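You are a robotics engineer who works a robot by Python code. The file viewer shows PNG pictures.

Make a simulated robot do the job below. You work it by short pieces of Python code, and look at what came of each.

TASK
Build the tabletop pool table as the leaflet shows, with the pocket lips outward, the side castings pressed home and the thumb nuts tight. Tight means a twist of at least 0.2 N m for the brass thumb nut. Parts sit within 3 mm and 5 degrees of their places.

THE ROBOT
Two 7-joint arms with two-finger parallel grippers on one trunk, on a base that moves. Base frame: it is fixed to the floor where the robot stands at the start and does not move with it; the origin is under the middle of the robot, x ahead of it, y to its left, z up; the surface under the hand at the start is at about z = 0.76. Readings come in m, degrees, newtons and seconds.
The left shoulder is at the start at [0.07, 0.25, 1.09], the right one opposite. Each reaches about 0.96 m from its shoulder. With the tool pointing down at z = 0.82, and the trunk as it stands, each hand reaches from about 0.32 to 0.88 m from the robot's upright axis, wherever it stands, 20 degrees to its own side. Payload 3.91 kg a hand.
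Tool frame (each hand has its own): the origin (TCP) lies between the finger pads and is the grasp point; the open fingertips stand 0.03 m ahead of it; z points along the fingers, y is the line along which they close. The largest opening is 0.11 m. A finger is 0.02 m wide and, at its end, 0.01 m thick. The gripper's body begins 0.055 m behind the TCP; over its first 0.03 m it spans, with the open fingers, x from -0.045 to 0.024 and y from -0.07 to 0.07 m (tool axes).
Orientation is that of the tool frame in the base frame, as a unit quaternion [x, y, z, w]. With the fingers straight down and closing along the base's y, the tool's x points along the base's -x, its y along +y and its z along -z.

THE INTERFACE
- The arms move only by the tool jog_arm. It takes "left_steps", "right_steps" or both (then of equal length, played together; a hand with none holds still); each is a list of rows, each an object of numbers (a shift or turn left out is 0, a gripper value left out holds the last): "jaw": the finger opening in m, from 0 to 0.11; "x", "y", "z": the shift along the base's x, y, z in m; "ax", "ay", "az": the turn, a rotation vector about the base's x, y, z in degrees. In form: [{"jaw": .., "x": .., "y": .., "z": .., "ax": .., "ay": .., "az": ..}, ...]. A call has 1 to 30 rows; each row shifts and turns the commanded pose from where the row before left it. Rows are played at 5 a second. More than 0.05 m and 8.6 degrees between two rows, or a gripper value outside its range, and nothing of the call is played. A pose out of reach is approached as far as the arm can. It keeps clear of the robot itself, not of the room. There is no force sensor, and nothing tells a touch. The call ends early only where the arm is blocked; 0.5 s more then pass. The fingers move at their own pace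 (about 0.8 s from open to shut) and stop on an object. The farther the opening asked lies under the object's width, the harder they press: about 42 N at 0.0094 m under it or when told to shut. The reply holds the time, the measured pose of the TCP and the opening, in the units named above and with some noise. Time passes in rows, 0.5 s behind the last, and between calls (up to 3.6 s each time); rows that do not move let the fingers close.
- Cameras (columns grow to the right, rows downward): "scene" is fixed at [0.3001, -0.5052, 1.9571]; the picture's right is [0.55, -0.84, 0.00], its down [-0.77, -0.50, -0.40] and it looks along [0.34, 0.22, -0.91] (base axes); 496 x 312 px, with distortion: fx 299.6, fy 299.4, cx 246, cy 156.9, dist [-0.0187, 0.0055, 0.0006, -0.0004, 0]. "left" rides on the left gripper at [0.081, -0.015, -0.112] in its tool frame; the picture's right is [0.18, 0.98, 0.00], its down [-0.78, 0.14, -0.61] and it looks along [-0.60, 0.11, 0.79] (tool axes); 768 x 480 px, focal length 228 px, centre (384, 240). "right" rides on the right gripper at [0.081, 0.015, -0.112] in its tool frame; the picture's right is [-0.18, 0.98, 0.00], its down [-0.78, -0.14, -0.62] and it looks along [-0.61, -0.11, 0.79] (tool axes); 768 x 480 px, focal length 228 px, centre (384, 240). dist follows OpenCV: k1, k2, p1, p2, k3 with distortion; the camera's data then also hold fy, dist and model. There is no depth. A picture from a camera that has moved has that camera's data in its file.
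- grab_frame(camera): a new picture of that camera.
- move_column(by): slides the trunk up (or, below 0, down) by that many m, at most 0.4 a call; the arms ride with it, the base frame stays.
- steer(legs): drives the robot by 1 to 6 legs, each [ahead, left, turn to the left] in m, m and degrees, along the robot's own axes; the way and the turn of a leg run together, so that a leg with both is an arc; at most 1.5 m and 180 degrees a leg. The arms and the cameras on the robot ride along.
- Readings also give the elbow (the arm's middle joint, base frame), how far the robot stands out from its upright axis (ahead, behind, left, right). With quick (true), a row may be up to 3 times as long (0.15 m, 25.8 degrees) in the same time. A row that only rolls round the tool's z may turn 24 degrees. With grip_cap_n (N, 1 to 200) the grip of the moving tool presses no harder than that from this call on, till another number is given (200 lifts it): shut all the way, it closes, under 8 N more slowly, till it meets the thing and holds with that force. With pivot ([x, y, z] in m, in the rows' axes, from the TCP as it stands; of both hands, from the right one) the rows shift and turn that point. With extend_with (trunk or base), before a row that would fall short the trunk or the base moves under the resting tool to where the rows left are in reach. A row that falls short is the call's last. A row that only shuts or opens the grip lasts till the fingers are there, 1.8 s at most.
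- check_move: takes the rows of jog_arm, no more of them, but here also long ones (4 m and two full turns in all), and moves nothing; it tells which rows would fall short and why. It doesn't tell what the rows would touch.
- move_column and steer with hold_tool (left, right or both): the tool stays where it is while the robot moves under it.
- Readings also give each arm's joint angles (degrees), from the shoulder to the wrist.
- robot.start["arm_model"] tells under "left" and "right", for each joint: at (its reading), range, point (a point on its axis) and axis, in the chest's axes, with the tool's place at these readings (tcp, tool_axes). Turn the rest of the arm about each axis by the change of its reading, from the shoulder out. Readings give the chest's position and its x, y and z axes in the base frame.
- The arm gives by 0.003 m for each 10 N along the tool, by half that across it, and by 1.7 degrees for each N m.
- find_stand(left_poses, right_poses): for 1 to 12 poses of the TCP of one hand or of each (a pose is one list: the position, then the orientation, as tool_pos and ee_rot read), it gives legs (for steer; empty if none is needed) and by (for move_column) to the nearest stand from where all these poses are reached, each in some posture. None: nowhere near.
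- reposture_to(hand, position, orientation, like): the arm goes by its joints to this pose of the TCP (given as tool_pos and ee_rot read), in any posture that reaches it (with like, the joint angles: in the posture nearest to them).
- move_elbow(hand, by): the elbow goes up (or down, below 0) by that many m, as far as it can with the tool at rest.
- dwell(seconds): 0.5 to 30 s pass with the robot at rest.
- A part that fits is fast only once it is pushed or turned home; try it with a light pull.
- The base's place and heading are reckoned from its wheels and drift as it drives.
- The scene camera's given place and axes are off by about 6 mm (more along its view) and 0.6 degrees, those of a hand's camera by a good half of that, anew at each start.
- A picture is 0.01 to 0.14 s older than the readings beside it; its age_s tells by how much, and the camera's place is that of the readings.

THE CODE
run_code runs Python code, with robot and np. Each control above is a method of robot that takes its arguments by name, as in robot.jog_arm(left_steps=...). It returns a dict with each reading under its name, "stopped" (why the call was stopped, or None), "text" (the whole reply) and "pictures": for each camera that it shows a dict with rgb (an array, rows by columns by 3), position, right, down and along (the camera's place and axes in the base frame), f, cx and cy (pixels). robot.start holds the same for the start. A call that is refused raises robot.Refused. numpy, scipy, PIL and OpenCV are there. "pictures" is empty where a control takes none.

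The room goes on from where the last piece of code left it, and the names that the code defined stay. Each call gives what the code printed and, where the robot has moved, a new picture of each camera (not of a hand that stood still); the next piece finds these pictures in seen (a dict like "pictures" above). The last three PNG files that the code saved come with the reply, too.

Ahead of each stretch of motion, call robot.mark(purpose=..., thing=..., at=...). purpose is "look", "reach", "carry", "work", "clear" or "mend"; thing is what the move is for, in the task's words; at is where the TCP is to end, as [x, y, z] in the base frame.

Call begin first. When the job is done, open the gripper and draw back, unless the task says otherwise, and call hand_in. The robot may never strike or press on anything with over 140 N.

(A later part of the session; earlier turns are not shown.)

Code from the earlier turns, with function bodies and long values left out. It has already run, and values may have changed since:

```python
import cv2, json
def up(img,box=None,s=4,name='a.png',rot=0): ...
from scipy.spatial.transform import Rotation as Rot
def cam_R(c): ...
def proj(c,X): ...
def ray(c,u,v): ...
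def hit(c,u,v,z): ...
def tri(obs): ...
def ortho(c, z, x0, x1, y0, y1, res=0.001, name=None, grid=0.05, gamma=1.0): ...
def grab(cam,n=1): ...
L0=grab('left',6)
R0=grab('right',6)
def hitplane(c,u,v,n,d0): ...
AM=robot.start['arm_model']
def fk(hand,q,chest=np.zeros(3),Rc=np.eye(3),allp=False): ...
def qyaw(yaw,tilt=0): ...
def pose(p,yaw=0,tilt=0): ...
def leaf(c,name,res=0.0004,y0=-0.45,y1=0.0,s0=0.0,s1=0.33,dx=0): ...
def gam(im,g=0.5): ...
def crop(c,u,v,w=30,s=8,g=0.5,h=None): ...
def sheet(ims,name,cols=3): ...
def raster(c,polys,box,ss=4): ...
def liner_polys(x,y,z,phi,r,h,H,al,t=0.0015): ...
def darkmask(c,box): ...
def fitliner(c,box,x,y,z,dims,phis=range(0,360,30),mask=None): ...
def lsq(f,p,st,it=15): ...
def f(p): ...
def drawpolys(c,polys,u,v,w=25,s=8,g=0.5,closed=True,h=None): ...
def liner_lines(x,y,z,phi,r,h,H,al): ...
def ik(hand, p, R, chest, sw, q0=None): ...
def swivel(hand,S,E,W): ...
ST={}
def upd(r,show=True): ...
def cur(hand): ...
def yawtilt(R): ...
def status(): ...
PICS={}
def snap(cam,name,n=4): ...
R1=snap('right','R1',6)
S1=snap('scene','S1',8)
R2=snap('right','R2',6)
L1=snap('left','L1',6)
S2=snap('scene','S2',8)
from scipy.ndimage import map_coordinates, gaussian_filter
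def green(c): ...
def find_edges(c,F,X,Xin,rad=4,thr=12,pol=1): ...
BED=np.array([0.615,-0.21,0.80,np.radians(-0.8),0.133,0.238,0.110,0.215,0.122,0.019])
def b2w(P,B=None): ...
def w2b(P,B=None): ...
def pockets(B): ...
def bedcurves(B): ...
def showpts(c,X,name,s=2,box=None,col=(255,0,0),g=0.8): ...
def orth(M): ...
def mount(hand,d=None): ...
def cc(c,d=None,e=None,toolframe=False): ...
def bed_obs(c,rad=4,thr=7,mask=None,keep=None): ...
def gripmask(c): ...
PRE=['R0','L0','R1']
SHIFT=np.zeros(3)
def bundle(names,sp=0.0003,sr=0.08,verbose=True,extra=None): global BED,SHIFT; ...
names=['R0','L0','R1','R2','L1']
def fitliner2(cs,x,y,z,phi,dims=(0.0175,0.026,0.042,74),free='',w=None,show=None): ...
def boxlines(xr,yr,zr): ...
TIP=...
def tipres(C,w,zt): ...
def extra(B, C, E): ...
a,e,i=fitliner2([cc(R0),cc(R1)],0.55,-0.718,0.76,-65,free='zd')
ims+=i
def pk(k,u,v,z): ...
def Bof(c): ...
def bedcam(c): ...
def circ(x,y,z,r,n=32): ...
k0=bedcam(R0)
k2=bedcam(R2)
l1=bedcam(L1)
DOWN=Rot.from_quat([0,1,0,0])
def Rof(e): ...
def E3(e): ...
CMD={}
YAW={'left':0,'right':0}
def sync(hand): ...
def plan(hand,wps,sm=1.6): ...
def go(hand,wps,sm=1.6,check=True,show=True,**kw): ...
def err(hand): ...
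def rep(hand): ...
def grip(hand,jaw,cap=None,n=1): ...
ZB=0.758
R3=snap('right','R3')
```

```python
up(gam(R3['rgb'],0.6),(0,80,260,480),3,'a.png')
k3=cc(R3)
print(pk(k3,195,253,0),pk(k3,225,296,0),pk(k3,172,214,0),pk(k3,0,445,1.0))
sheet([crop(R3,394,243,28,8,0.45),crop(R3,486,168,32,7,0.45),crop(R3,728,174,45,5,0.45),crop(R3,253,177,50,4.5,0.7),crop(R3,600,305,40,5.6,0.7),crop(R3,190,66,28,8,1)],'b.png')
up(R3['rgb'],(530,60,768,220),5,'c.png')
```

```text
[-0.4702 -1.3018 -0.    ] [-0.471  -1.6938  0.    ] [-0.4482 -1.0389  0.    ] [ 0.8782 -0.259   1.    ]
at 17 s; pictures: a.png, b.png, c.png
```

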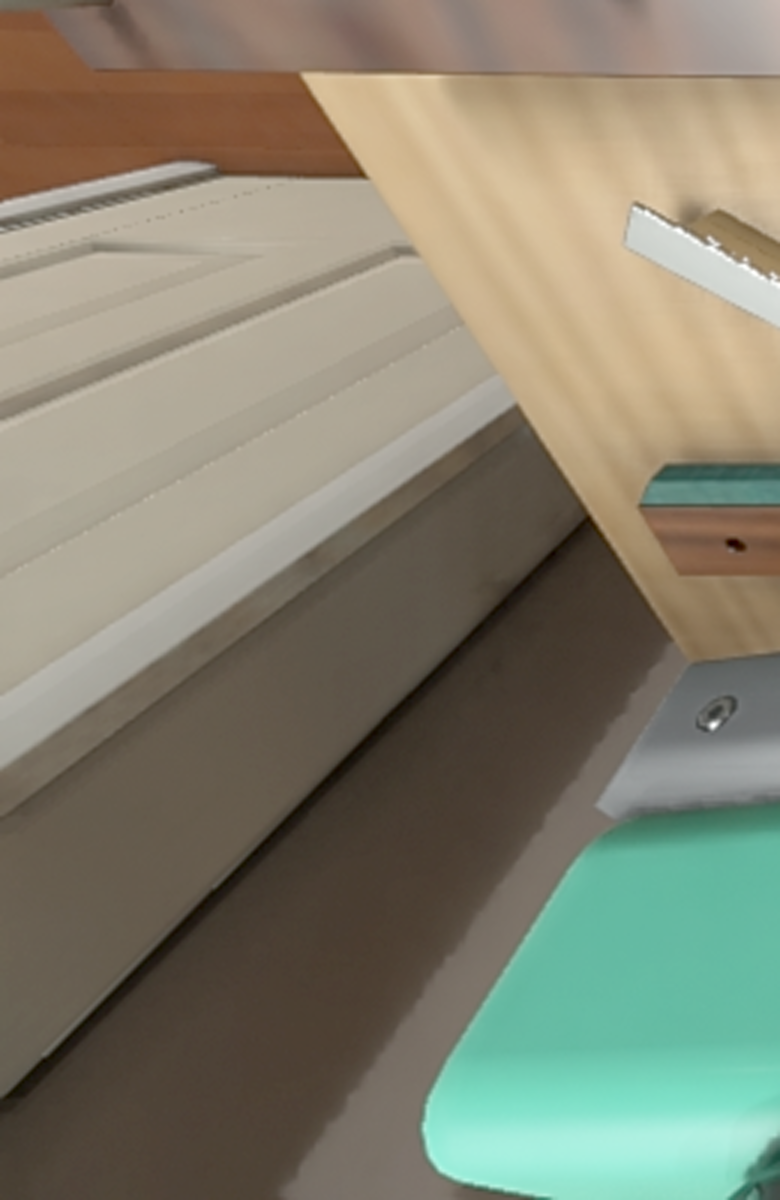

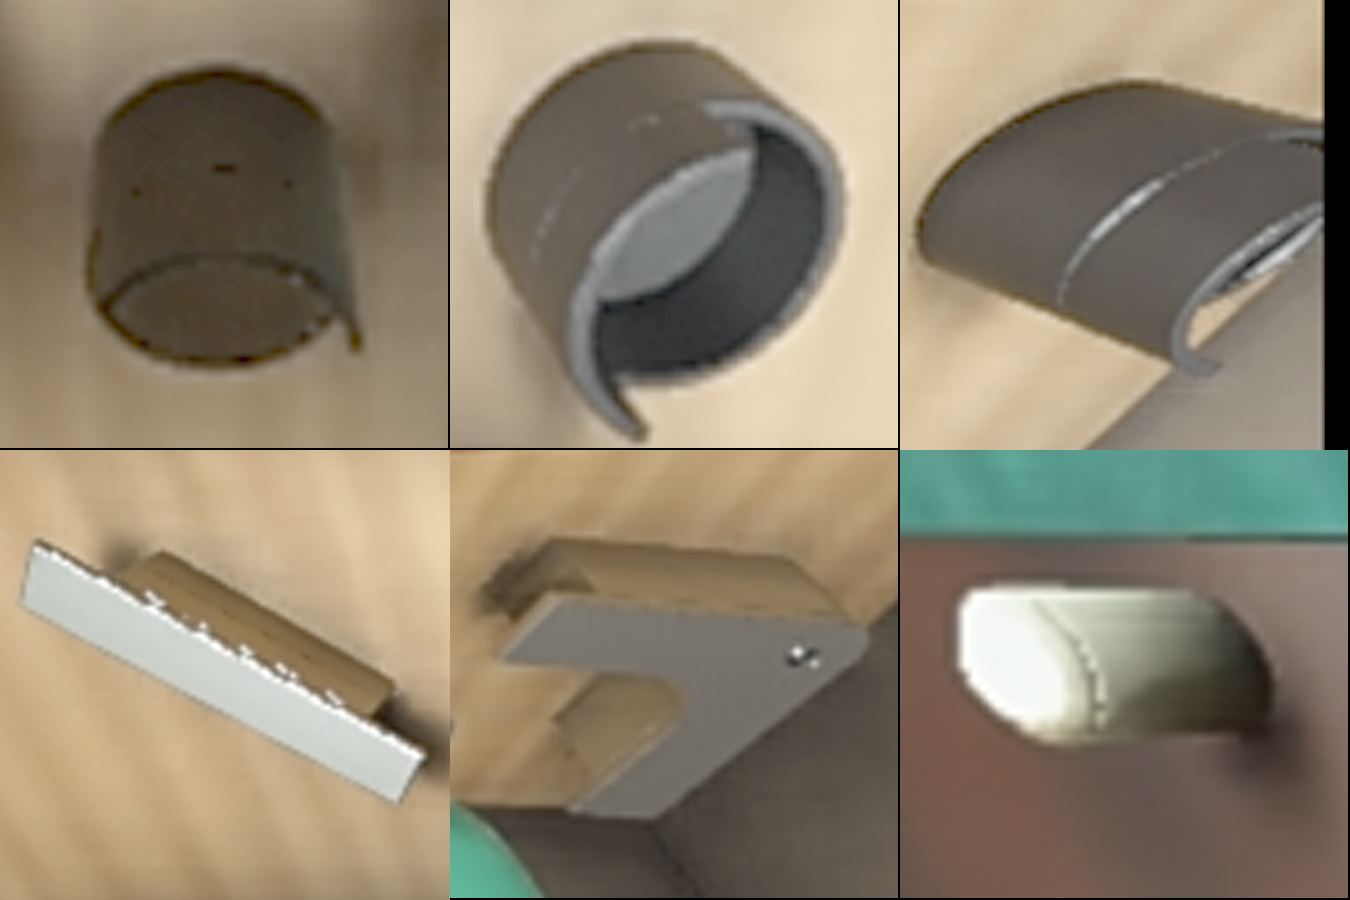

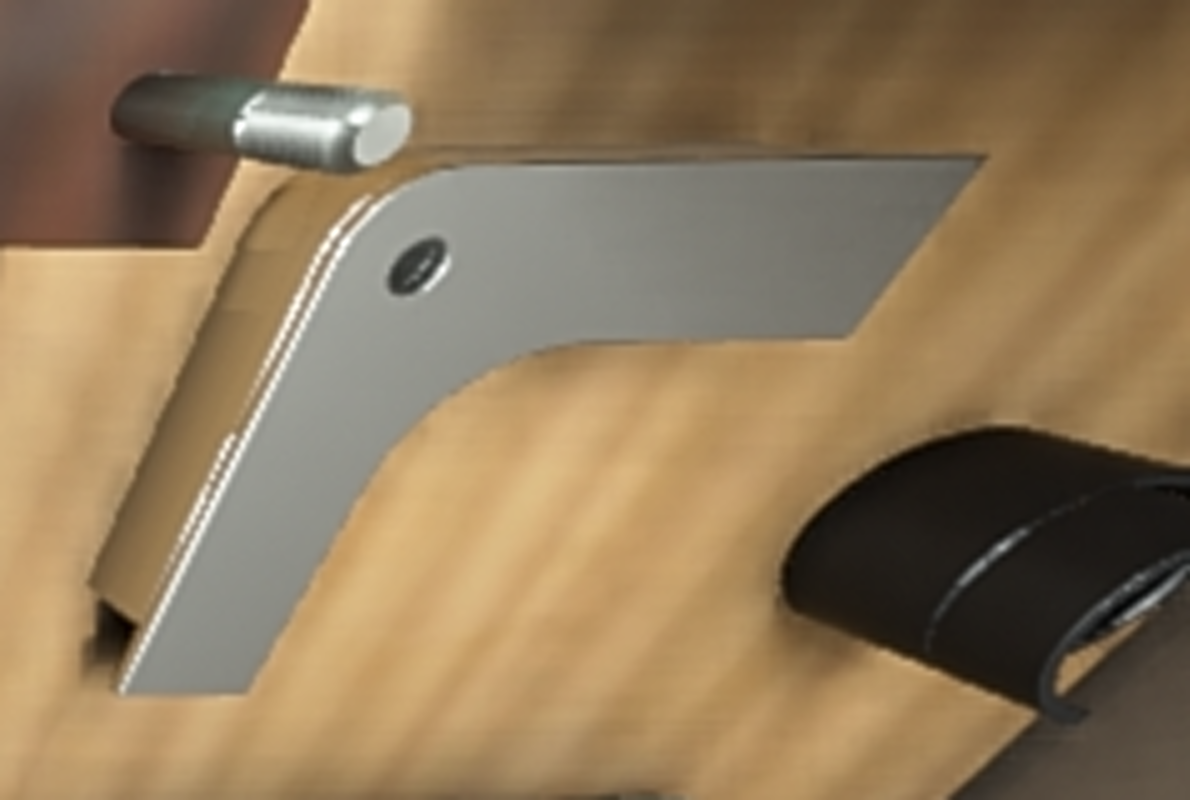

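```python
def chest(): return np.array(ST['chest position'])
def simarm(hand,q,S,W=np.ones(7)):
    q=np.array(q,float);ch=chest();lo,hi=np.array(AM[hand]['range']).T;out=[]
    t0,T0=fk(hand,q,ch);off=t0-S[0][:3]
    for s in S[1:]:
        for it in range(4):
            t,T,P,A=fk(hand,q,ch,np.eye(3),True)
            J=np.vstack([np.cross(A,t-P).T,A.T]);e=np.r_[s[:3]+off-t,Rot.from_matrix(Rof(s[3:6]).as_matrix()@T.T).as_rotvec()]
            w=W.copy()
            for k in range(2):
                dq=np.degrees(w*(J.T@np.linalg.solve((J*w)@J.T+1e-5*np.eye(6),e)))
                w=np.where((q+dq>hi)|(q+dq<lo),1e-4,w)
            q=np.clip(q+dq,lo,hi)
        t,T,P,A=fk(hand,q,ch,np.eye(3),True);out.append((q.copy(),P[3],swivel(hand,P[1],P[3],P[5])))
    return out
def sw_now(hand):
    t,T,P,A=fk(hand,ST[hand+'_joint angles'],chest(),np.eye(3),True);return swivel(hand,P[1],P[3],P[5])
S_=np.linspace([0.577,-0.4714,1.0005,-0.34,0,0,0],[0.6358,-0.5265,0.8634,-80.3,0,0,0],12)
o=simarm('right',[8.0,60.8,0.3,127.2,70.9,-114.0,35.1],S_);print(o[0],o[-1],sw_now('right'))
k3=cc(R3)
for uv in[(0,272),(100,228),(171,210)]: print(hitplane(k3,*uv,np.array([1.,0,0]),0.205).round(3))
bed_obs(R3,4);names=['R0','L0','R1','R2','L1','R3'];bundle(names,extra=extra);bed_obs(R3,2);bundle(names,extra=extra,verbose=False)
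k3=cc(R3)
def darkmask(c,box):
    u0,v0,u1,v1=box; im=c['rgb'][v0:v1,u0:u1].astype(float);R=im[...,0]
    bg=cv2.GaussianBlur(cv2.morphologyEx(R,cv2.MORPH_CLOSE,np.ones((7,7))),(0,0),1.5);bg=np.maximum(cv2.dilate(bg,np.ones((7,7))),60)
    fg=22
    d=np.clip((bg-R)/(bg-fg),0,1);d=np.clip((d-0.15)/0.7,0,1)
    d[(R-im[...,2]<6)&(R<120)]=1
    return d
ims=[]
for xy,ph in(((0.635,-0.525),105),((0.728,-0.517),172),((0.94,-0.52),120)):
    a,e,i=fitliner2([k3],*xy,ZB,ph,free='d' if ph==172 else '');print(a,e);ims+=i
a,e,i=fitliner2([k3,cc(R2)],0.728,-0.517,ZB,172,free='zd');print(a,e);ims+=i
sheet(ims,'a.png')
```

```text
(array([   7.17551634,   59.49420096,    0.26517537,  125.56881707,   68.7838677 , -113.59554435,   40.64391856]), array([ 0.28487516, -0.64415702,  1.03903447]), np.float64(59.72722980752011)) (array([   4.67744527,   43.66573727,    2.04935636,  107.14214124,   46.25621808, -108.50075238,   91.18109042]), array([ 0.28350703, -0.5762665 ,  0.95155661]), np.float64(47.534207426742654)) 66.78439380782461
[ 0.205 -0.623  0.798]
[ 0.205 -0.636  0.695]
[ 0.205 -0.673  0.58 ]
BED [ 596.4 -210.7  827.7  -21.9  127.8  226.   104.8  205.4  114.    18.6] yaw -1.26 sd [0.5 0.3 0.6 1.4 0.2 0.2 0.1 0.2 0.2 0. ]
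left [0.11 0.43 0.14] [-0.8  1.7  0.3] sd [0.1  0.2  0.08] [0.6 0.4 0.6]
right [0.29 0.06 0.15] [1.9 2.3 3.8] sd [0.06 0.08 0.08] [0.3 0.3 0.5]
shift [-0.   1.2  2.4]
R0 270 mad 0.19 [ 0.1  -0.03 -0.02] [0.21 0.42 0.31]
L0 110 mad 0.12 [-0.14  0.07 -0.11] [-0.31 -0.22  0.15]
R1 167 mad 0.15 [-0.1  -0.02  0.01] [ 0.1  -0.21 -0.4 ]
R2 170 mad 0.16 [-0.06  0.03  0.03] [-0.25 -0.33 -0.02]
L1 108 mad 0.11 [ 0.13 -0.05  0.1 ] [ 0.17  0.15 -0.18]
R3 54 mad 0.18 [ 0.03 -0.03 -0.02] [0.08 0.19 0.14]
[ 0.635  -0.5257  0.758  89.8383  0.0175  0.026   0.042  74.    ] 1513.8
[  0.7253  -0.5173   0.758  163.7528   0.0182   0.0238   0.0408  86.4727] 131.9
Traceback (most recent call last):
  File "code18", line 34, in <module>
    a,e,i=fitliner2([k3],*xy,ZB,ph,free='d' if ph==172 else '');print(a,e);ims+=i
          ~~~~~~~~~^^^^^^^^^^^^^^^^^^^^^^^^^^^^^^^^^^^^^^^^^^^^
  File "code13", line 12, in fitliner2
    p,e=lsq(f,full[ix],0.3,30);a=un(p)
        ~~~^^^^^^^^^^^^^^^^^^^
  File "code7", line 34, in lsq
    p=np.array(p,float);st=np.broadcast_to(st,p.shape);r=f(p);lam=1e-3
                                                         ~^^^
  File "code13", line 11, in f
    P=liner_polys(*un(p));return np.concatenate([(cv2.GaussianBlur(raster(k,P,b),(0,0),0.6)-D).ravel() for k,b,D in V])
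                                                  ~~~~~~~~~~~~~~~~~~~~~~~~~~~~~~~~~~~~~~~~~^~
ValueError: operands could not be broadcast together with shapes (71,132) (71,87)
at 17 s; pictures: none, as the robot has not moved
```

```python
for a,b in[((0,311),(166.7,206)),((0,339),(172.7,214)),((0,353),(176.7,221.7)),((0,448),(196.7,253))]:
    print([hitplane(k3,*uv,np.array([1.,0,0]),0.205).round(3) for uv in(a,b)])
for h,q,ch in[('left',[88.6,24.5,-63.1,78.5,82.8,-115.3,52.1],1.09),('left',[76.5,27.4,-67.7,83.2,75.7,-104.1,51.7],1.24),('left',[69.4,45.3,-63.8,118.8,82.3,-106.5,69.1],1.24),('right',[97.3,63.5,-66.7,114.8,-73.4,115.2,-124.2],1),('right',[82.7,68.9,-73.5,122.3,-87.1,99.5,-126.7],1),('right',[40.6,54.0,-25.2,94.4,63.0,-111.1,19.5],1),('right',[8.9,69.3,-5.7,127.2,75.5,-105.2,38.0],1),('right',[8.0,60.8,0.3,127.2,70.9,-114.0,35.1],1)]:
    t,T,P,A=fk(h,q,np.zeros(3),np.eye(3),True);print(h,round(swivel(h,P[1],P[3],P[5]),1))
def L2(x,y,z,phi,r=0.0177,h=0.025,H=0.041,al=75,t=0.0016):
    a=np.radians(phi+np.linspace(-al,al,25));rg=lambda a,rr,zz:np.stack([x+rr*np.cos(a),y+rr*np.sin(a),np.full_like(a,zz)],-1)
    return [circ(x,y,z,r),circ(x,y,z+h,r),np.concatenate([rg(a,r,z+H),rg(a[::-1],r-t,z+H)])]+[np.array([rg(a,r,z+h)[k],rg(a,r,z+H)[k]]) for k in(0,-1)]
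sheet([drawpolys(k3,L2(0.635,-0.5257,ZB,100),394,243,28,10,0.45),drawpolys(k3,L2(0.7253,-0.5173,ZB,172),486,168,32,9,0.45),drawpolys(k3,L2(0.94,-0.52,ZB,150),728,174,45,6,0.45),drawpolys(cc(R2),L2(0.635,-0.5257,ZB,100),355,183,22,13,0.45)],'a.png',2)
```

```text
[array([ 0.205, -0.656,  0.825]), array([ 0.205, -0.661,  0.583])]
[array([ 0.205, -0.681,  0.845]), array([ 0.205, -0.68 ,  0.582])]
[array([ 0.205, -0.693,  0.854]), array([ 0.205, -0.697,  0.584])]
[array([ 0.205, -0.777,  0.92 ]), array([ 0.205, -0.78 ,  0.587])]
left 67.8
left 70.1
left 71.9
right 74.2
right 82.5
right 56.7
right 70.4
right 60.4
at 17 s; pictures: a.png
```

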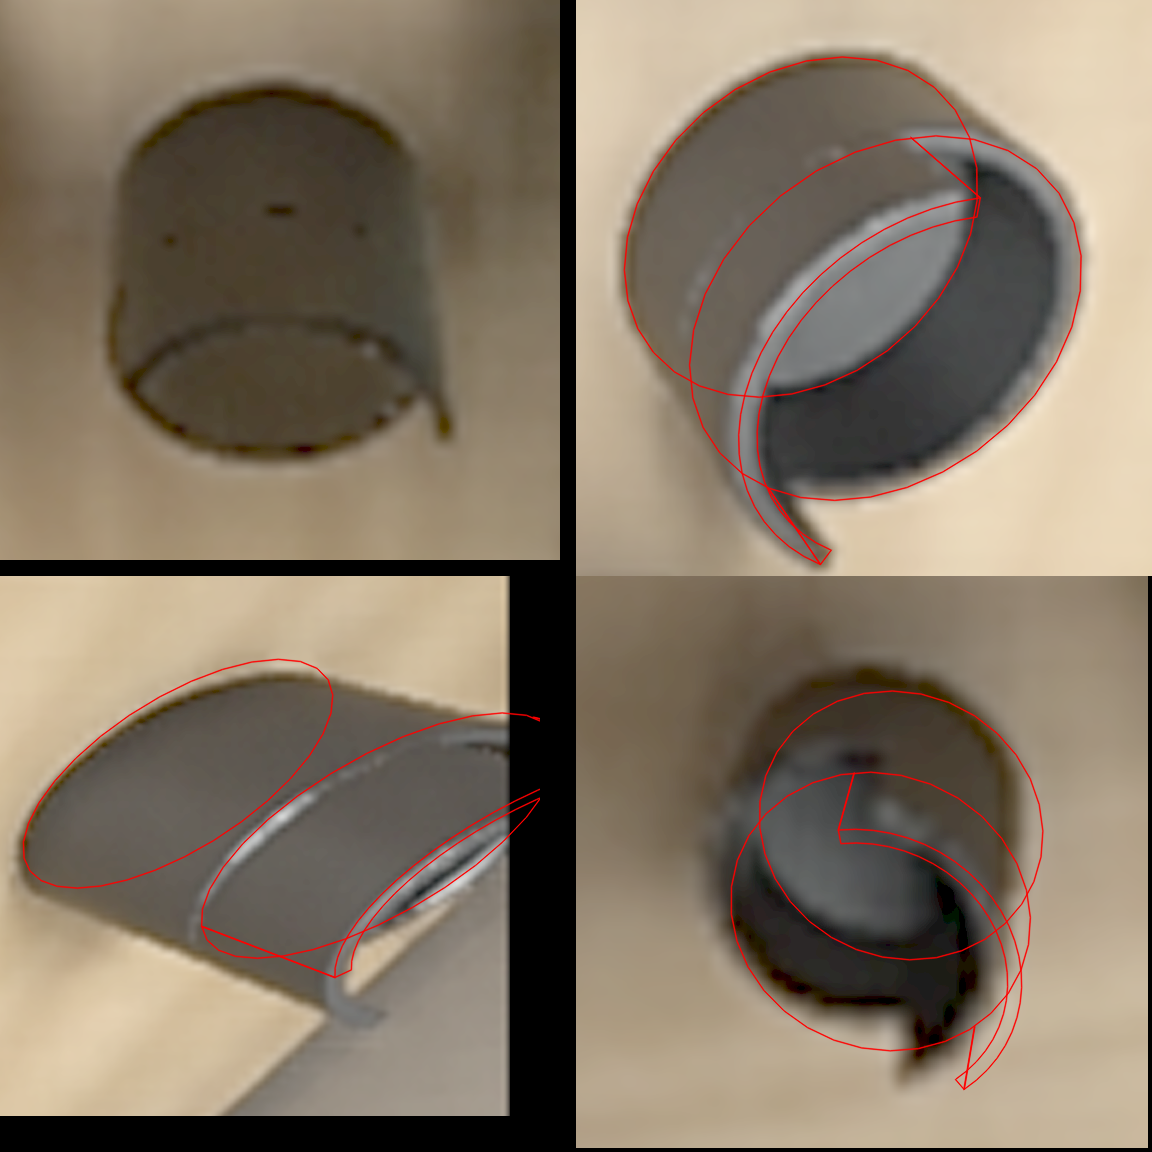

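```python
S3=snap('scene','S3',6)
sheet([crop(S2,315,220,45,7,0.7),crop(S3,315,220,45,7,0.7)],'a.png',2)
up(gam(R3['rgb'],0.6),(180,90,580,330),3,'b.png')
print(proj(k3,[0.635,-0.526,0.758]),proj(k3,[0.548,-0.719,0.77]),hit(k3,394,236,0.758),hit(cc(R2),356,178,0.758),hit(cc(R0),315.5,217,0.758))
ortho(k3,0.76,0.42,0.9,-0.8,-0.45,0.0005,'c.png',gamma=0.6)
```

```text
[382.36031059 171.99329531] [324.65288422 304.40392564] [ 0.64736953 -0.60370123  0.758     ] [ 0.63037088 -0.52779236  0.758     ] [ 0.63365889 -0.52619052  0.758     ]
at 17 s; pictures: a.png, b.png, c.png
```

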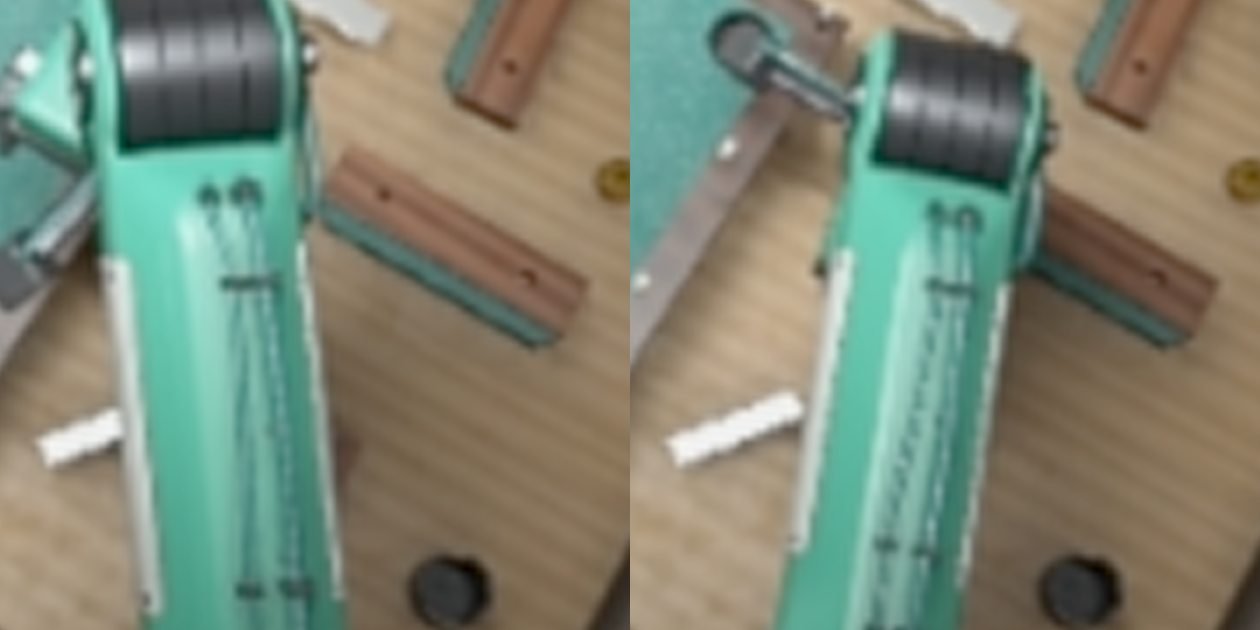

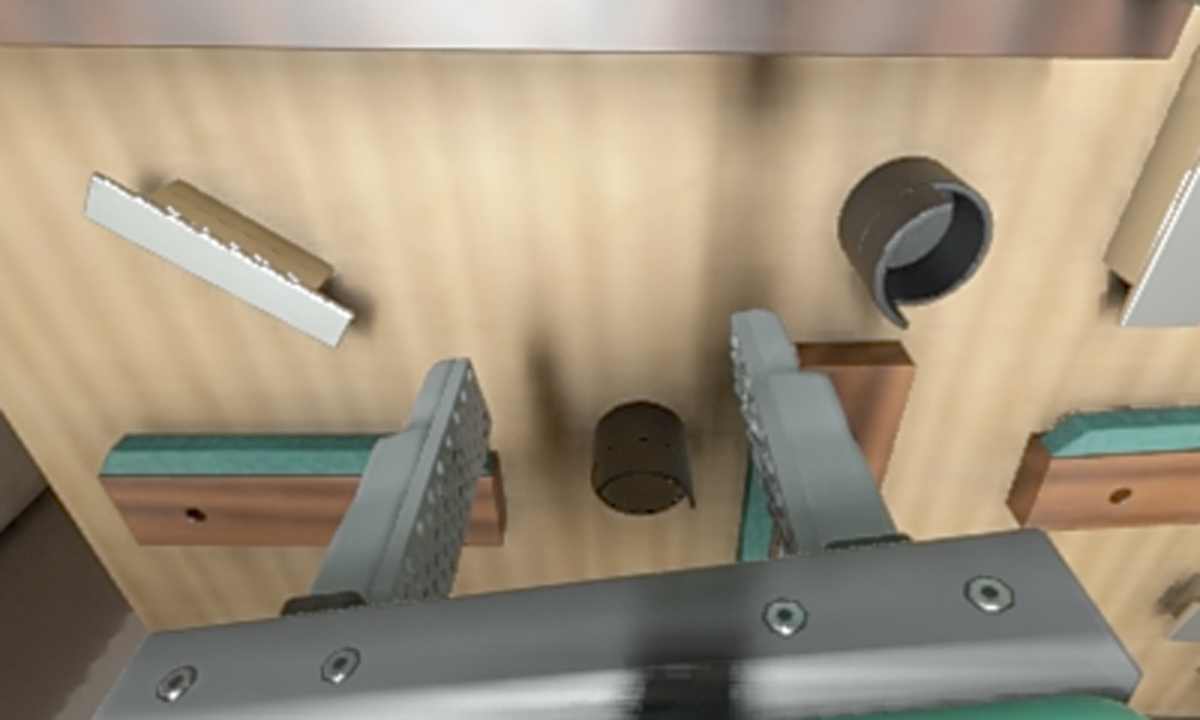

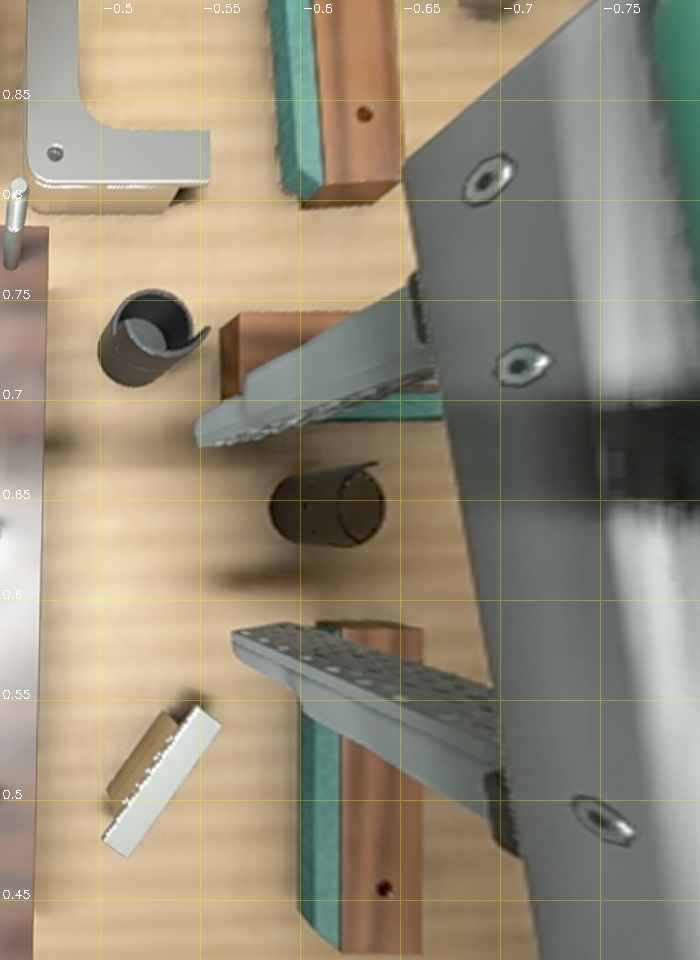

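```python
def rast_hi(c,polys,box,ss):
    u0,v0,u1,v1=box;m=np.zeros(((v1-v0)*ss,(u1-u0)*ss),np.uint8)
    for pl in polys:
        p=((proj(c,pl)-[u0,v0]+0.5)*ss-0.5);cv2.fillPoly(m,[np.round(p*64).astype(np.int32)],255,cv2.LINE_8,6)
    return m
def sdf(m,ss):
    return (cv2.distanceTransform(255-m,cv2.DIST_L2,cv2.DIST_MASK_PRECISE)-cv2.distanceTransform(m,cv2.DIST_L2,cv2.DIST_MASK_PRECISE)+0.5)/ss
def lum(c): return c['rgb'].astype(float)@[0.45,0.4,0.15]
def finger_polys(k,infl=0.001):
    p,R=k['tp'];g=k['gap']/2;P=[]
    for sg in(1,-1):
        for xr,yr,zr in(((-0.0095-infl,0.0095+infl),(g-infl,g+0.010+infl),(0.004,0.030+infl)),((-0.012,0.012),(g-infl,g+0.017),(-0.05,0.008))):
            V=np.array([[x,sg*y,z] for x in xr for y in yr for z in zr]);P.append(R.apply(V)+p)
    return P
def occ(k,infl=0.001,extra=()):
    m=np.zeros((480,768),np.uint8)
    for V in finger_polys(k,infl)+list(extra): cv2.fillConvexPoly(m,cv2.convexHull(np.round(proj(k,V)).astype(np.int32)),1)
    if k['cam']=='right': cv2.fillPoly(m,[np.array([[200,345],[228,293],[545,258],[565,325],[640,440],[640,480],[140,480],[140,440]])],1)
    else: cv2.fillPoly(m,[np.array([[178,285],[222,242],[540,287],[560,335],[612,430],[600,480],[120,480],[120,410]])],1)
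    return m
def silfit(ks,pf,p0,st,rads=(4,2.5,1.5),Ff=lum,pol=1,thr=3,ss=6,masks=None,prior=None):
    p=np.array(p0,float)
    for rad in rads:
        V=[];P=pf(p)
        for j,k in enumerate(ks):
            uv=proj(k,np.concatenate(P));b=(int(uv[:,0].min()-9),int(uv[:,1].min()-9),int(uv[:,0].max()+10),int(uv[:,1].max()+10))
            m=rast_hi(k,P,b,ss);D=gaussian_filter(sdf(m,ss),ss*0.4)
            pts=np.concatenate([c[:,0] for c in cv2.findContours(m,cv2.RETR_LIST,cv2.CHAIN_APPROX_NONE)[0]])[::ss]
            gy,gx=np.gradient(D);n=np.stack([gx[pts[:,1],pts[:,0]],gy[pts[:,1],pts[:,0]]],1);n/=np.linalg.norm(n,axis=1)[:,None]+1e-9
            q=(pts+0.5)/ss-0.5+b[:2];s=np.arange(-rad-1.5,rad+1.51,0.25);Q=q[:,None]+n[:,None]*s[None,:,None]
            g=gaussian_filter(map_coordinates(Ff(k),[Q[...,1],Q[...,0]],order=3,mode='nearest'),(0,1.5),order=(0,1),mode='nearest')*4
            g=g*pol if pol else abs(g)
            i=np.argmax(g[:,6:-6],1)+6;kk=np.arange(len(i));a,bb,d=g[kk,i-1],g[kk,i],g[kk,i+1]
            e=q+n*(s[i]+0.25*np.clip(0.5*(a-d)/np.minimum(a-2*bb+d,-1e-9),-1,1))[:,None]
            ok=(bb>thr)&(i>6)&(i<len(s)-7)&(q[:,0]>2)&(q[:,0]<765)&(q[:,1]>2)&(q[:,1]<477)
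            M=occ(k) if masks is None else masks[j]
            ok&=map_coordinates(M,[e[:,1],e[:,0]],order=0,mode='nearest')==0
            V.append((k,b,e[ok]))
        def f(p,raw=False):
            P=pf(p);o=[]
            for k,b,e in V:
                q=(e-b[:2]+0.5)*ss-0.5;o.append(map_coordinates(sdf(rast_hi(k,P,b,ss),ss),[q[:,1],q[:,0]],order=1,mode='nearest'))
            r=np.concatenate(o)
            if raw: return r
            r=np.sign(r)*np.sqrt(2*0.16*(np.sqrt(1+r*r/0.16)-1))
            return r if prior is None else np.r_[r,prior(p)]
        p,e=lsq(f,p,st,8)
    r=f(p,True);return p,(round(float(np.median(abs(r))),2),len(r)),V
def overlay(k,lines,e=None,size=560,g=0.5,pad=6,box=None):
    uv=proj(k,np.concatenate(lines));lo,hi=uv.min(0),uv.max(0);c=(lo+hi)/2;w=max(hi-lo)/2+pad
    if box: c=np.array(box[:2]);w=box[2]
    s=size/2/w;im=drawpolys(k,lines,c[0],c[1],w,s,g)
    if e is not None:
        for q in (e-(c-w))*s: cv2.circle(im,tuple(int(a) for a in np.round(q*16)),20,(0,255,255),-1,cv2.LINE_AA,4)
    return im
k2=cc(R2);k1=cc(R1)
pf=lambda p:liner_polys(p[0]/1e3,p[1]/1e3,p[3]/1e3,p[2],p[4]/1e3,p[5]/1e3,p[6]/1e3,p[7])
p,e,V=silfit([k3,k2],pf,[725.3,-517.3,173,758,17.7,25,41,73],[.3,.3,1.5,.3,.2,.3,.3,1.5],prior=lambda p:[(p[7]-72)/5]);print(p.round(1),e)
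ims=[overlay(k,L2(p[0]/1e3,p[1]/1e3,p[3]/1e3,p[2],p[4]/1e3,p[5]/1e3,p[6]/1e3,p[7]),ee) for k,b,ee in V]
p,e,V=silfit([cc(R0),k1],pf,[547.4,-718.8,-66,758,17.7,25,41,73],[.3,.3,1.5,.3,.2,.3,.3,1.5]);print(p.round(1),e)
ims+=[overlay(k,L2(p[0]/1e3,p[1]/1e3,p[3]/1e3,p[2],p[4]/1e3,p[5]/1e3,p[6]/1e3,p[7]),ee) for k,b,ee in V]
sheet(ims,'a.png',2)
```

```text
[ 724.8 -516.7  178.7  759.8   18.3   23.5   40.4   72.3] (0.2, 226)
[ 546.6 -720.1  -64.7  758.2   18.1   24.9   40.6   73.2] (0.23, 184)
at 17 s; pictures: a.png
```

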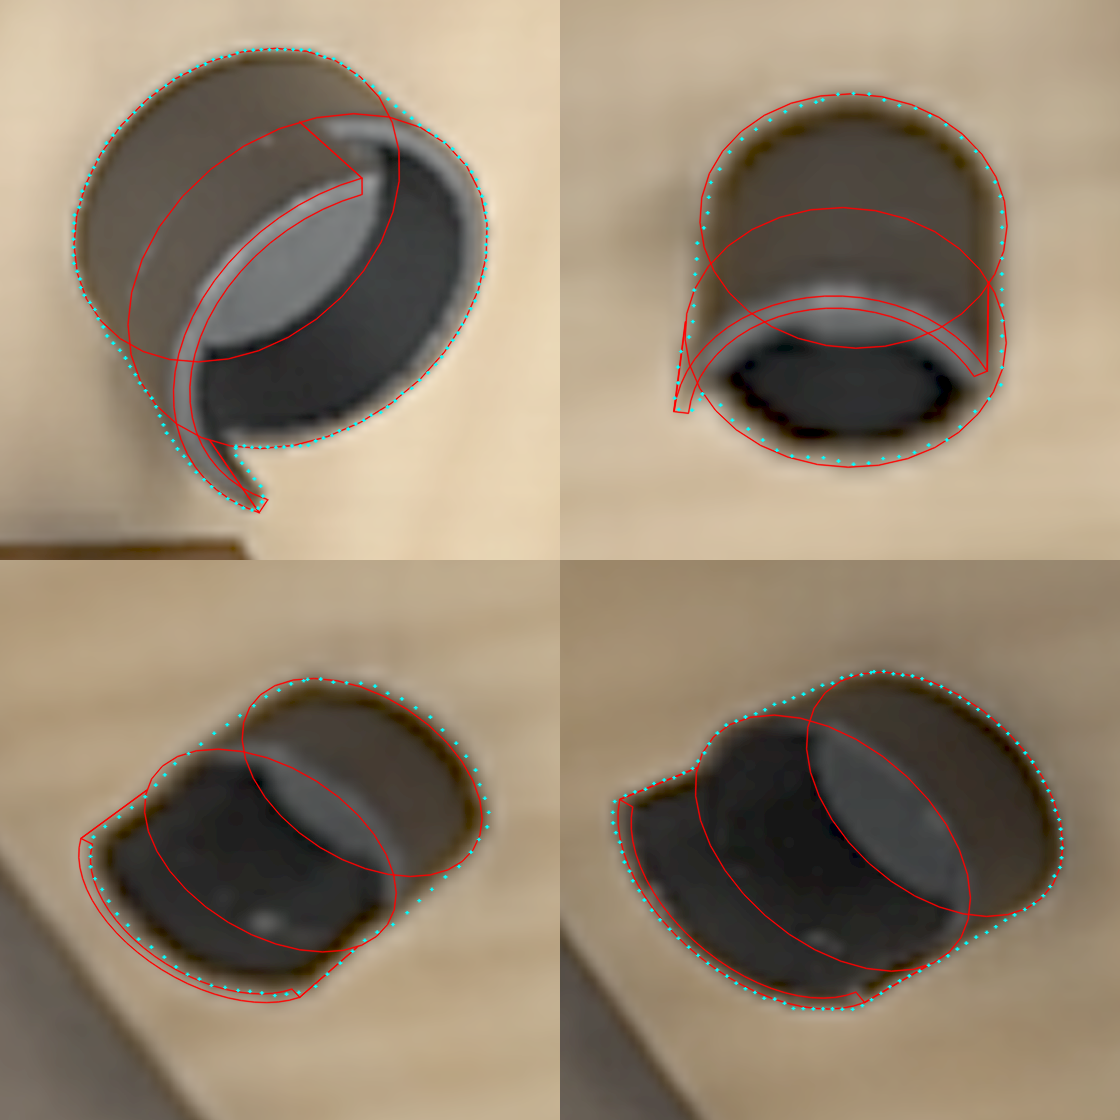

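```python
LD=(0.018,0.024,0.040,75,0.002)
def fitL(ks,x,y,z,phi,freez=False,rads=(4,2.5,1.5),name='a.png',**kw):
    pf=lambda p:liner_polys(p[0]/1e3,p[1]/1e3,p[3]/1e3 if freez else z,p[2],*LD)
    p,e,V=silfit(ks,pf,[x*1e3,y*1e3,phi]+([z*1e3] if freez else []),[.3,.3,1.5,.3][:3+freez],rads,**kw)
    zz=p[3]/1e3 if freez else z;print('liner',p.round(1),e)
    ims=[overlay(k,L2(p[0]/1e3,p[1]/1e3,zz,p[2],*LD),ee) for k,b,ee in V]
    if name: sheet(ims,name,2)
    return np.array([p[0]/1e3,p[1]/1e3,zz,p[2]])
ZB=0.7585
Ra=fitL([k3],0.647,-0.604,ZB,88,thr=2)
Rd=fitL([k3],0.939,-0.522,ZB,165,name='b.png')
Ra0=fitL([k2],0.631,-0.528,ZB,105,name='c.png',thr=2)
```

```text
liner [ 645.9 -603.3   78.2] (0.29, 117)
liner [ 939.7 -521.6  213. ] (0.33, 172)
liner [ 631.3 -527.4   81.6] (0.16, 84)
at 17 s; pictures: a.png, b.png, c.png
```

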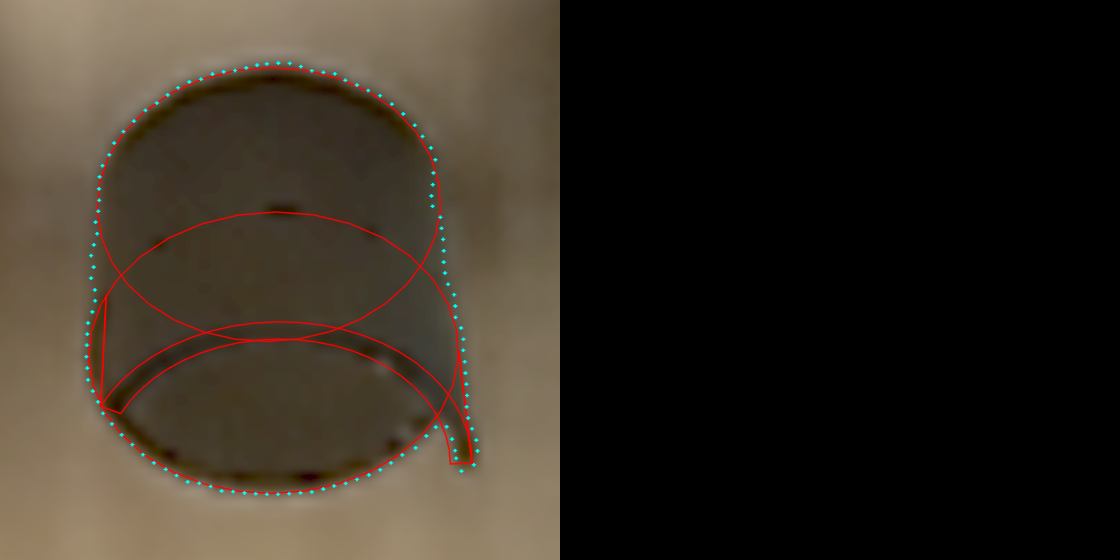

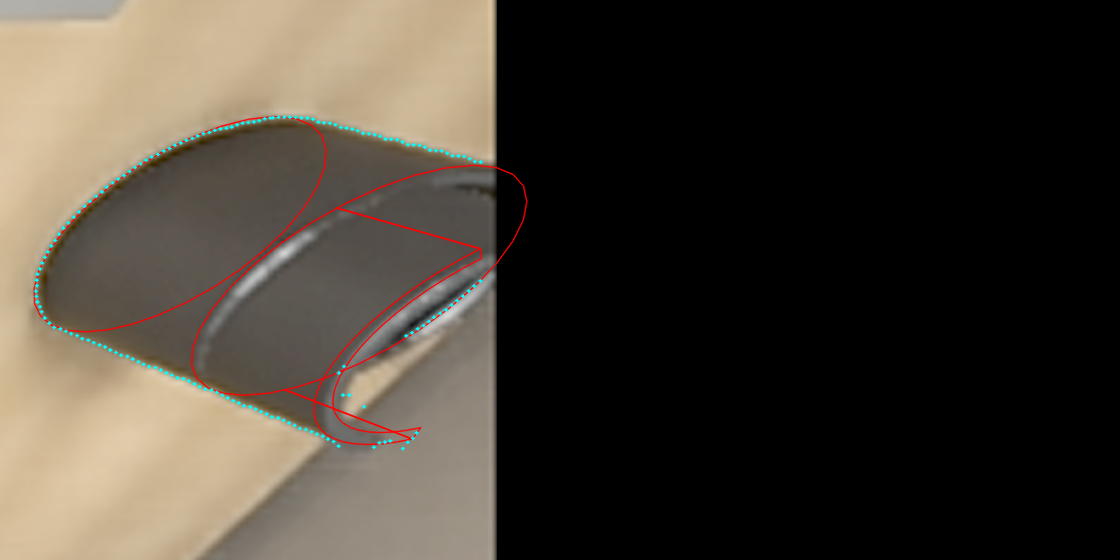

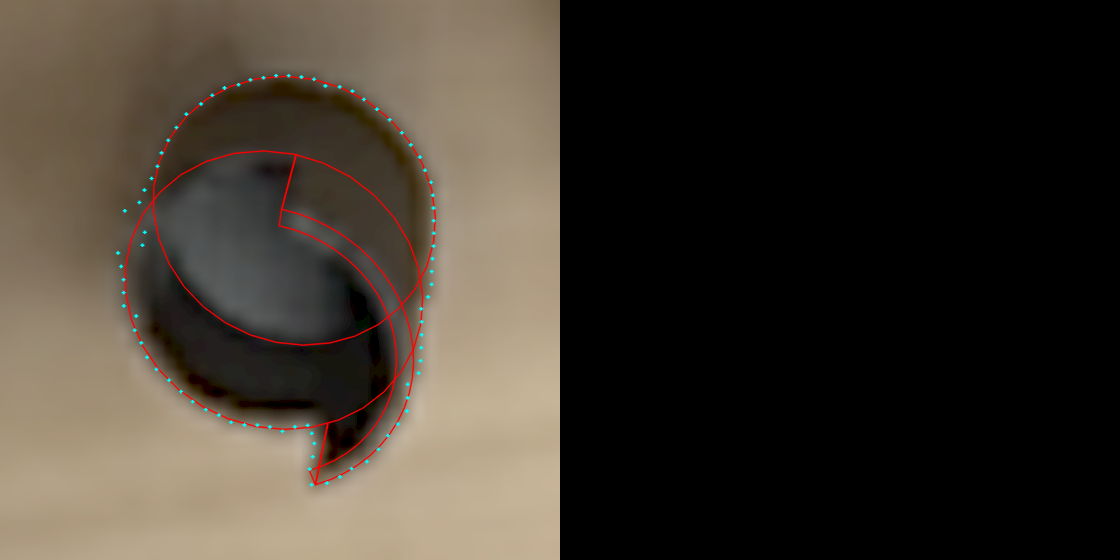

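```python
robot.mark(purpose='reach',thing='pocket liner',at=[0.646,-0.603,0.8055])
upd(robot.move_elbow(hand='right',by=-0.09),False);rep('right');print(sw_now('right'))
go('right',[dict(p=[Ra[0]-0.0005,Ra[1]+0.001,0.843],jaw=0.052,v=0.03)]);print(sw_now('right'),ST['stands out'])
R4=snap('right','R4');k4=cc(R4)
Ra=fitL([k4,k3],Ra[0],Ra[1],ZB,80,freez=True,thr=2)
```

```text
right [ 0.6357 -0.5267  0.8641] [-80.18  -0.04  -0.48] gap 0.0603 | meas-cmd mm [ 0.7 -1.7 -0.9] deg [-0.04  0.48 -0.18] | elb [0.2824, -0.5591, 0.9381] q [5.2, 40.1, 4.7, 106.9, 42.6, -111.1, 87.8] t 18.1
42.85731500056595
right [ 0.6447 -0.6024  0.8414] [-80.18  -0.12  -0.4 ] gap 0.0518 | meas-cmd mm [-0.7 -0.1 -1.6] deg [ 0.05  0.41 -0.18] | elb [0.2753, -0.6039, 0.9865] q [4.3, 50.3, 1.5, 96.1, 50.9, -99.6, 83.7] t 19.5
55.589990961028086 [0.548, 0.29, 0.601, 0.633]
liner [ 645.8 -603.1   76.2  759. ] (0.32, 260)
at 20 s; pictures: scene, right, a.png
```

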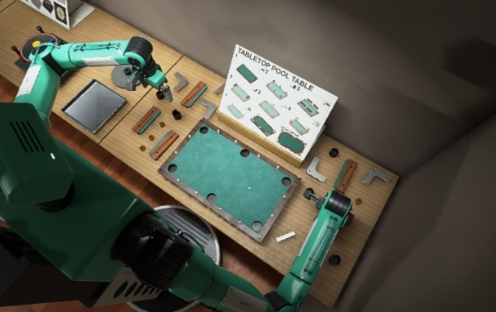

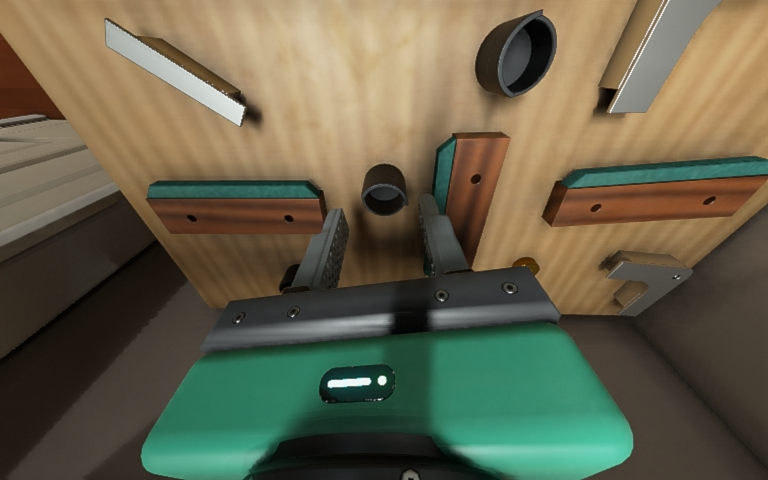

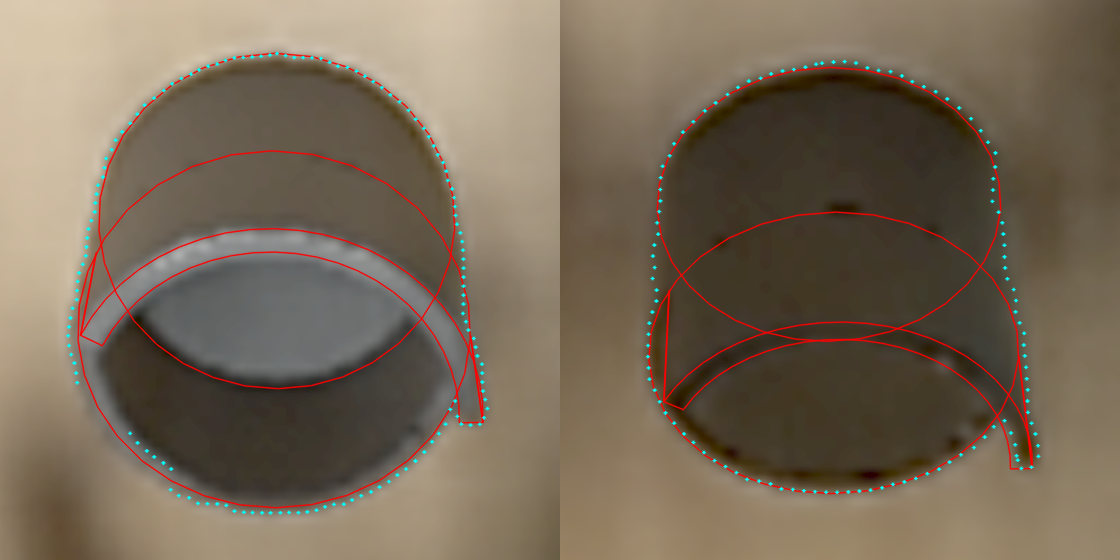

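```python
def elbow_geo(S,W,sw,hand='right'):
    sg=1 if hand=='left' else -1;a=W-S;d=np.linalg.norm(a);a=a/d;l1,l2=0.4005,0.3705
    if d>l1+l2: return None
    m=(l1*l1-l2*l2+d*d)/(2*d);r=np.sqrt(max(l1*l1-m*m,0));dn=np.array([0,0,-1.]);dn=dn-a*(a@dn);dn/=np.linalg.norm(dn);out=np.cross(a,dn)*sg
    return S+a*m+r*(np.cos(np.radians(sw))*dn+np.sin(np.radians(sw))*out)
def doorclear(E): return min(np.hypot(max(E[0]-0.205,0),max(E[1]+0.675,0)),E[1]+0.79)
near=[(0.547,-0.72,0.805),(0.547,-0.72,0.88),(0.515,-0.625,0.79),(0.515,-0.625,0.9),(0.52,-0.52,0.9),(0.487,-0.414,0.9),(0.455,-0.445,0.9),(0.65,-0.6,0.9)]
far=[('right',(0.94,-0.522,0.805)),('right',(0.875,-0.615,0.79)),('right',(0.92,-0.70,0.79)),('right',(0.81,-0.70,0.79)),('left',(0.94,0.075,0.79)),('left',(0.89,0.25,0.79))]
for bx,by,hd,tz in[(0.17,-0.05,0,1.24),(0.17,0.02,0,1.24),(0.21,0.02,0,1.24),(0.21,0.0,8,1.24),(0.21,-0.02,12,1.24),(0.21,0.02,5,1.2),(0.24,0.02,0,1.24)]:
    Rz=Rot.from_euler('z',hd,degrees=True);SH={'right':Rz.apply([0.069,-0.25,0])+[bx,by,tz],'left':Rz.apply([0.069,0.25,0])+[bx,by,tz]}
    print((bx,by,hd,tz),'clear',[round(min(doorclear(elbow_geo(SH['right'],np.array(p)+[0,0,0.19],sw)) for sw in(65,80)),3) for p in near],'horiz',[round(np.linalg.norm((np.array(p)-SH[h])[:2]),3) for h,p in far])
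ortho(cc(S3),1.1,-0.1,0.7,-0.7,0.5,0.0015,'a.png')
```

```text
(0.17, -0.05, 0, 1.24) clear [np.float64(0.016), np.float64(0.003), np.float64(0.031), np.float64(0.009), np.float64(0.004), np.float64(0.017), np.float64(0.012), np.float64(0.083)] horiz [np.float64(0.735), np.float64(0.71), np.float64(0.79), np.float64(0.697), np.float64(0.712), np.float64(0.653)]
(0.17, 0.02, 0, 1.24) clear [np.float64(0.082), np.float64(0.069), np.float64(0.098), np.float64(0.078), np.float64(0.077), np.float64(0.079), np.float64(0.094), np.float64(0.101)] horiz [np.float64(0.759), np.float64(0.743), np.float64(0.827), np.float64(0.74), np.float64(0.728), np.float64(0.651)]
(0.21, 0.02, 0, 1.24) clear [np.float64(0.088), np.float64(0.076), np.float64(0.11), np.float64(0.091), np.float64(0.09), np.float64(0.093), np.float64(0.117), np.float64(0.1)] horiz [np.float64(0.723), np.float64(0.71), np.float64(0.795), np.float64(0.709), np.float64(0.689), np.float64(0.611)]
(0.21, 0.0, 8, 1.24) clear [np.float64(0.089), np.float64(0.078), np.float64(0.117), np.float64(0.098), np.float64(0.097), np.float64(0.102), np.float64(0.134), np.float64(0.096)] horiz [np.float64(0.688), np.float64(0.677), np.float64(0.763), np.float64(0.679), np.float64(0.72), np.float64(0.647)]
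(0.21, -0.02, 12, 1.24) clear [np.float64(0.084), np.float64(0.072), np.float64(0.115), np.float64(0.095), np.float64(0.094), np.float64(0.097), np.float64(0.135), np.float64(0.091)] horiz [np.float64(0.668), np.float64(0.656), np.float64(0.742), np.float64(0.658), np.float64(0.733), np.float64(0.665)]
(0.21, 0.02, 5, 1.2) clear [np.float64(0.092), np.float64(0.081), np.float64(0.118), np.float64(0.099), np.float64(0.099), np.float64(0.102), np.float64(0.13), np.float64(0.1)] horiz [np.float64(0.706), np.float64(0.695), np.float64(0.782), np.float64(0.698), np.float64(0.712), np.float64(0.634)]
(0.24, 0.02, 0, 1.24) clear [np.float64(0.095), np.float64(0.083), np.float64(0.122), np.float64(0.103), np.float64(0.103), np.float64(0.109), np.float64(0.14), np.float64(0.101)] horiz [np.float64(0.695), np.float64(0.685), np.float64(0.771), np.float64(0.687), np.float64(0.66), np.float64(0.581)]
at 20 s; pictures: a.png
```

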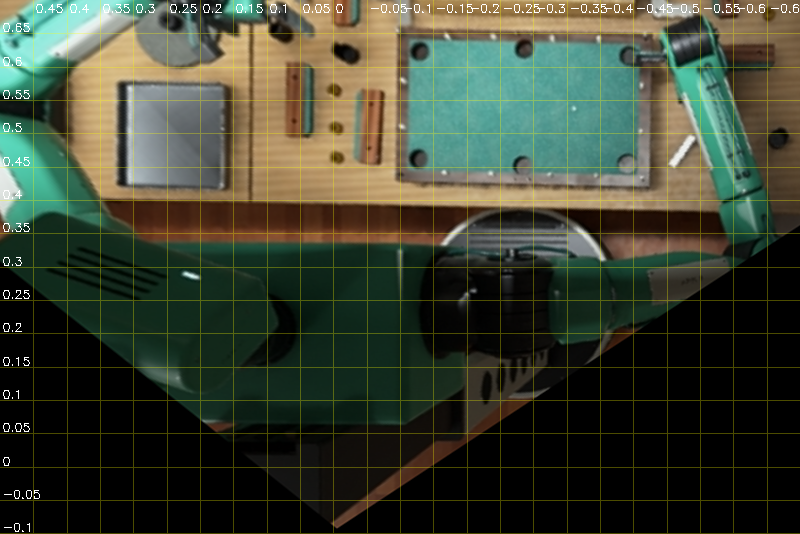

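```python
states=[('left',[76.5,27.4,-67.7,83.2,75.7,-104.1,51.7]),('left',[69.4,45.3,-63.8,118.8,82.3,-106.5,69.1]),('right',[82.7,68.9,-73.5,122.3,-87.1,99.5,-126.7]),('right',[8.9,69.3,-5.7,127.2,75.5,-105.2,38.0]),('right',[7.1,58.6,-12.0,107.1,59.0,-95.9,100.8]),('right',[4.3,50.3,1.5,96.1,50.9,-99.6,83.7])]
def nullcurve(h,q):
    out=[]
    for sg in(1,-1):
        qq=np.array(q,float);prev=None
        for i in range(70):
            t,T,P,A=fk(h,qq,np.zeros(3),np.eye(3),True);J=np.vstack([np.cross(A,t-P).T,A.T]);n=np.linalg.svd(J)[2][-1]
            n=n*sg*np.sign(n[2] or 1) if prev is None else n*np.sign(n@prev);prev=n
            out.append((swivel(h,P[1],P[3],P[5]),qq.copy()));qq=qq+1.5*n
    return out
lo,hi=np.array(AM['left']['range']).T;mid=(lo+hi)/2;half=(hi-lo)/2
for h,q in states:
    c=nullcurve(h,q);sw=np.array([a[0] for a in c]);Q=np.array([a[1] for a in c]);u=(Q-mid)/half
    print(h,round(sw[0]),[round(sw[np.argmin(f)]) for f in(((Q-mid)**2).sum(1),(u**2).sum(1),(u**4).sum(1),(u**8).sum(1),((Q-np.array(AM[h]['at']))**2).sum(1))])
```

```text
left 70 [21, 66, 91, 100, 70]
left 72 [58, 75, 92, 98, 73]
right 83 [74, 76, 87, 92, 83]
right 70 [87, 88, 90, 93, 93]
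right 67 [3, 89, 93, 98, 3]
right 56 [-2, 92, 97, 101, -10]
at 20 s; pictures: none, as the robot has not moved
```

```python
rests={'repost':[40.6,54,-25.2,94.4,63,-111.1,19.5],'leftstart':AM['left']['at']}
for h,q in states[3:]:
    c=nullcurve(h,q);sw=np.array([a[0] for a in c]);Q=np.array([a[1] for a in c])
    print(h,round(sw[0]),{k:round(sw[np.argmin(((Q-np.array(v))**2).sum(1))]) for k,v in rests.items()},{k:round(sw[np.argmin(((Q-np.array(v))[:,:4]**2).sum(1))]) for k,v in rests.items()})
print(robot.check_move(right_steps=[{'x':-0.16,'y':0.40,'z':0.06,'az':100}])['text'])
print(robot.check_move(right_steps=[{'x':-0.19,'y':0.40,'z':0.04,'az':80},{'x':-0.03},{'x':-0.03},{'x':-0.03},{'y':0.1}])['text'])
print(robot.check_move(left_steps=[{'x':-0.2,'y':-0.12,'z':-0.17},{'x':-0.03},{'x':-0.03},{'x':-0.03}])['text'])
```

```text
right 70 {'repost': 61, 'leftstart': 93} {'repost': 87, 'leftstart': 93}
right 67 {'repost': 40, 'leftstart': 99} {'repost': 84, 'leftstart': 101}
right 56 {'repost': 47, 'leftstart': 101} {'repost': 89, 'leftstart': 101}
every row is in reach
right hand would fall short: row 2, 3, 4, 5 (row 2: joint 4 at its end (1 is at the shoulder); short by 0.016 m and 0.0 degrees; another posture of the arm reaches the last pose; with extend_with the robot looks for a place from which the rows are in reach)
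every row is in reach
at 20 s; pictures: scene
```

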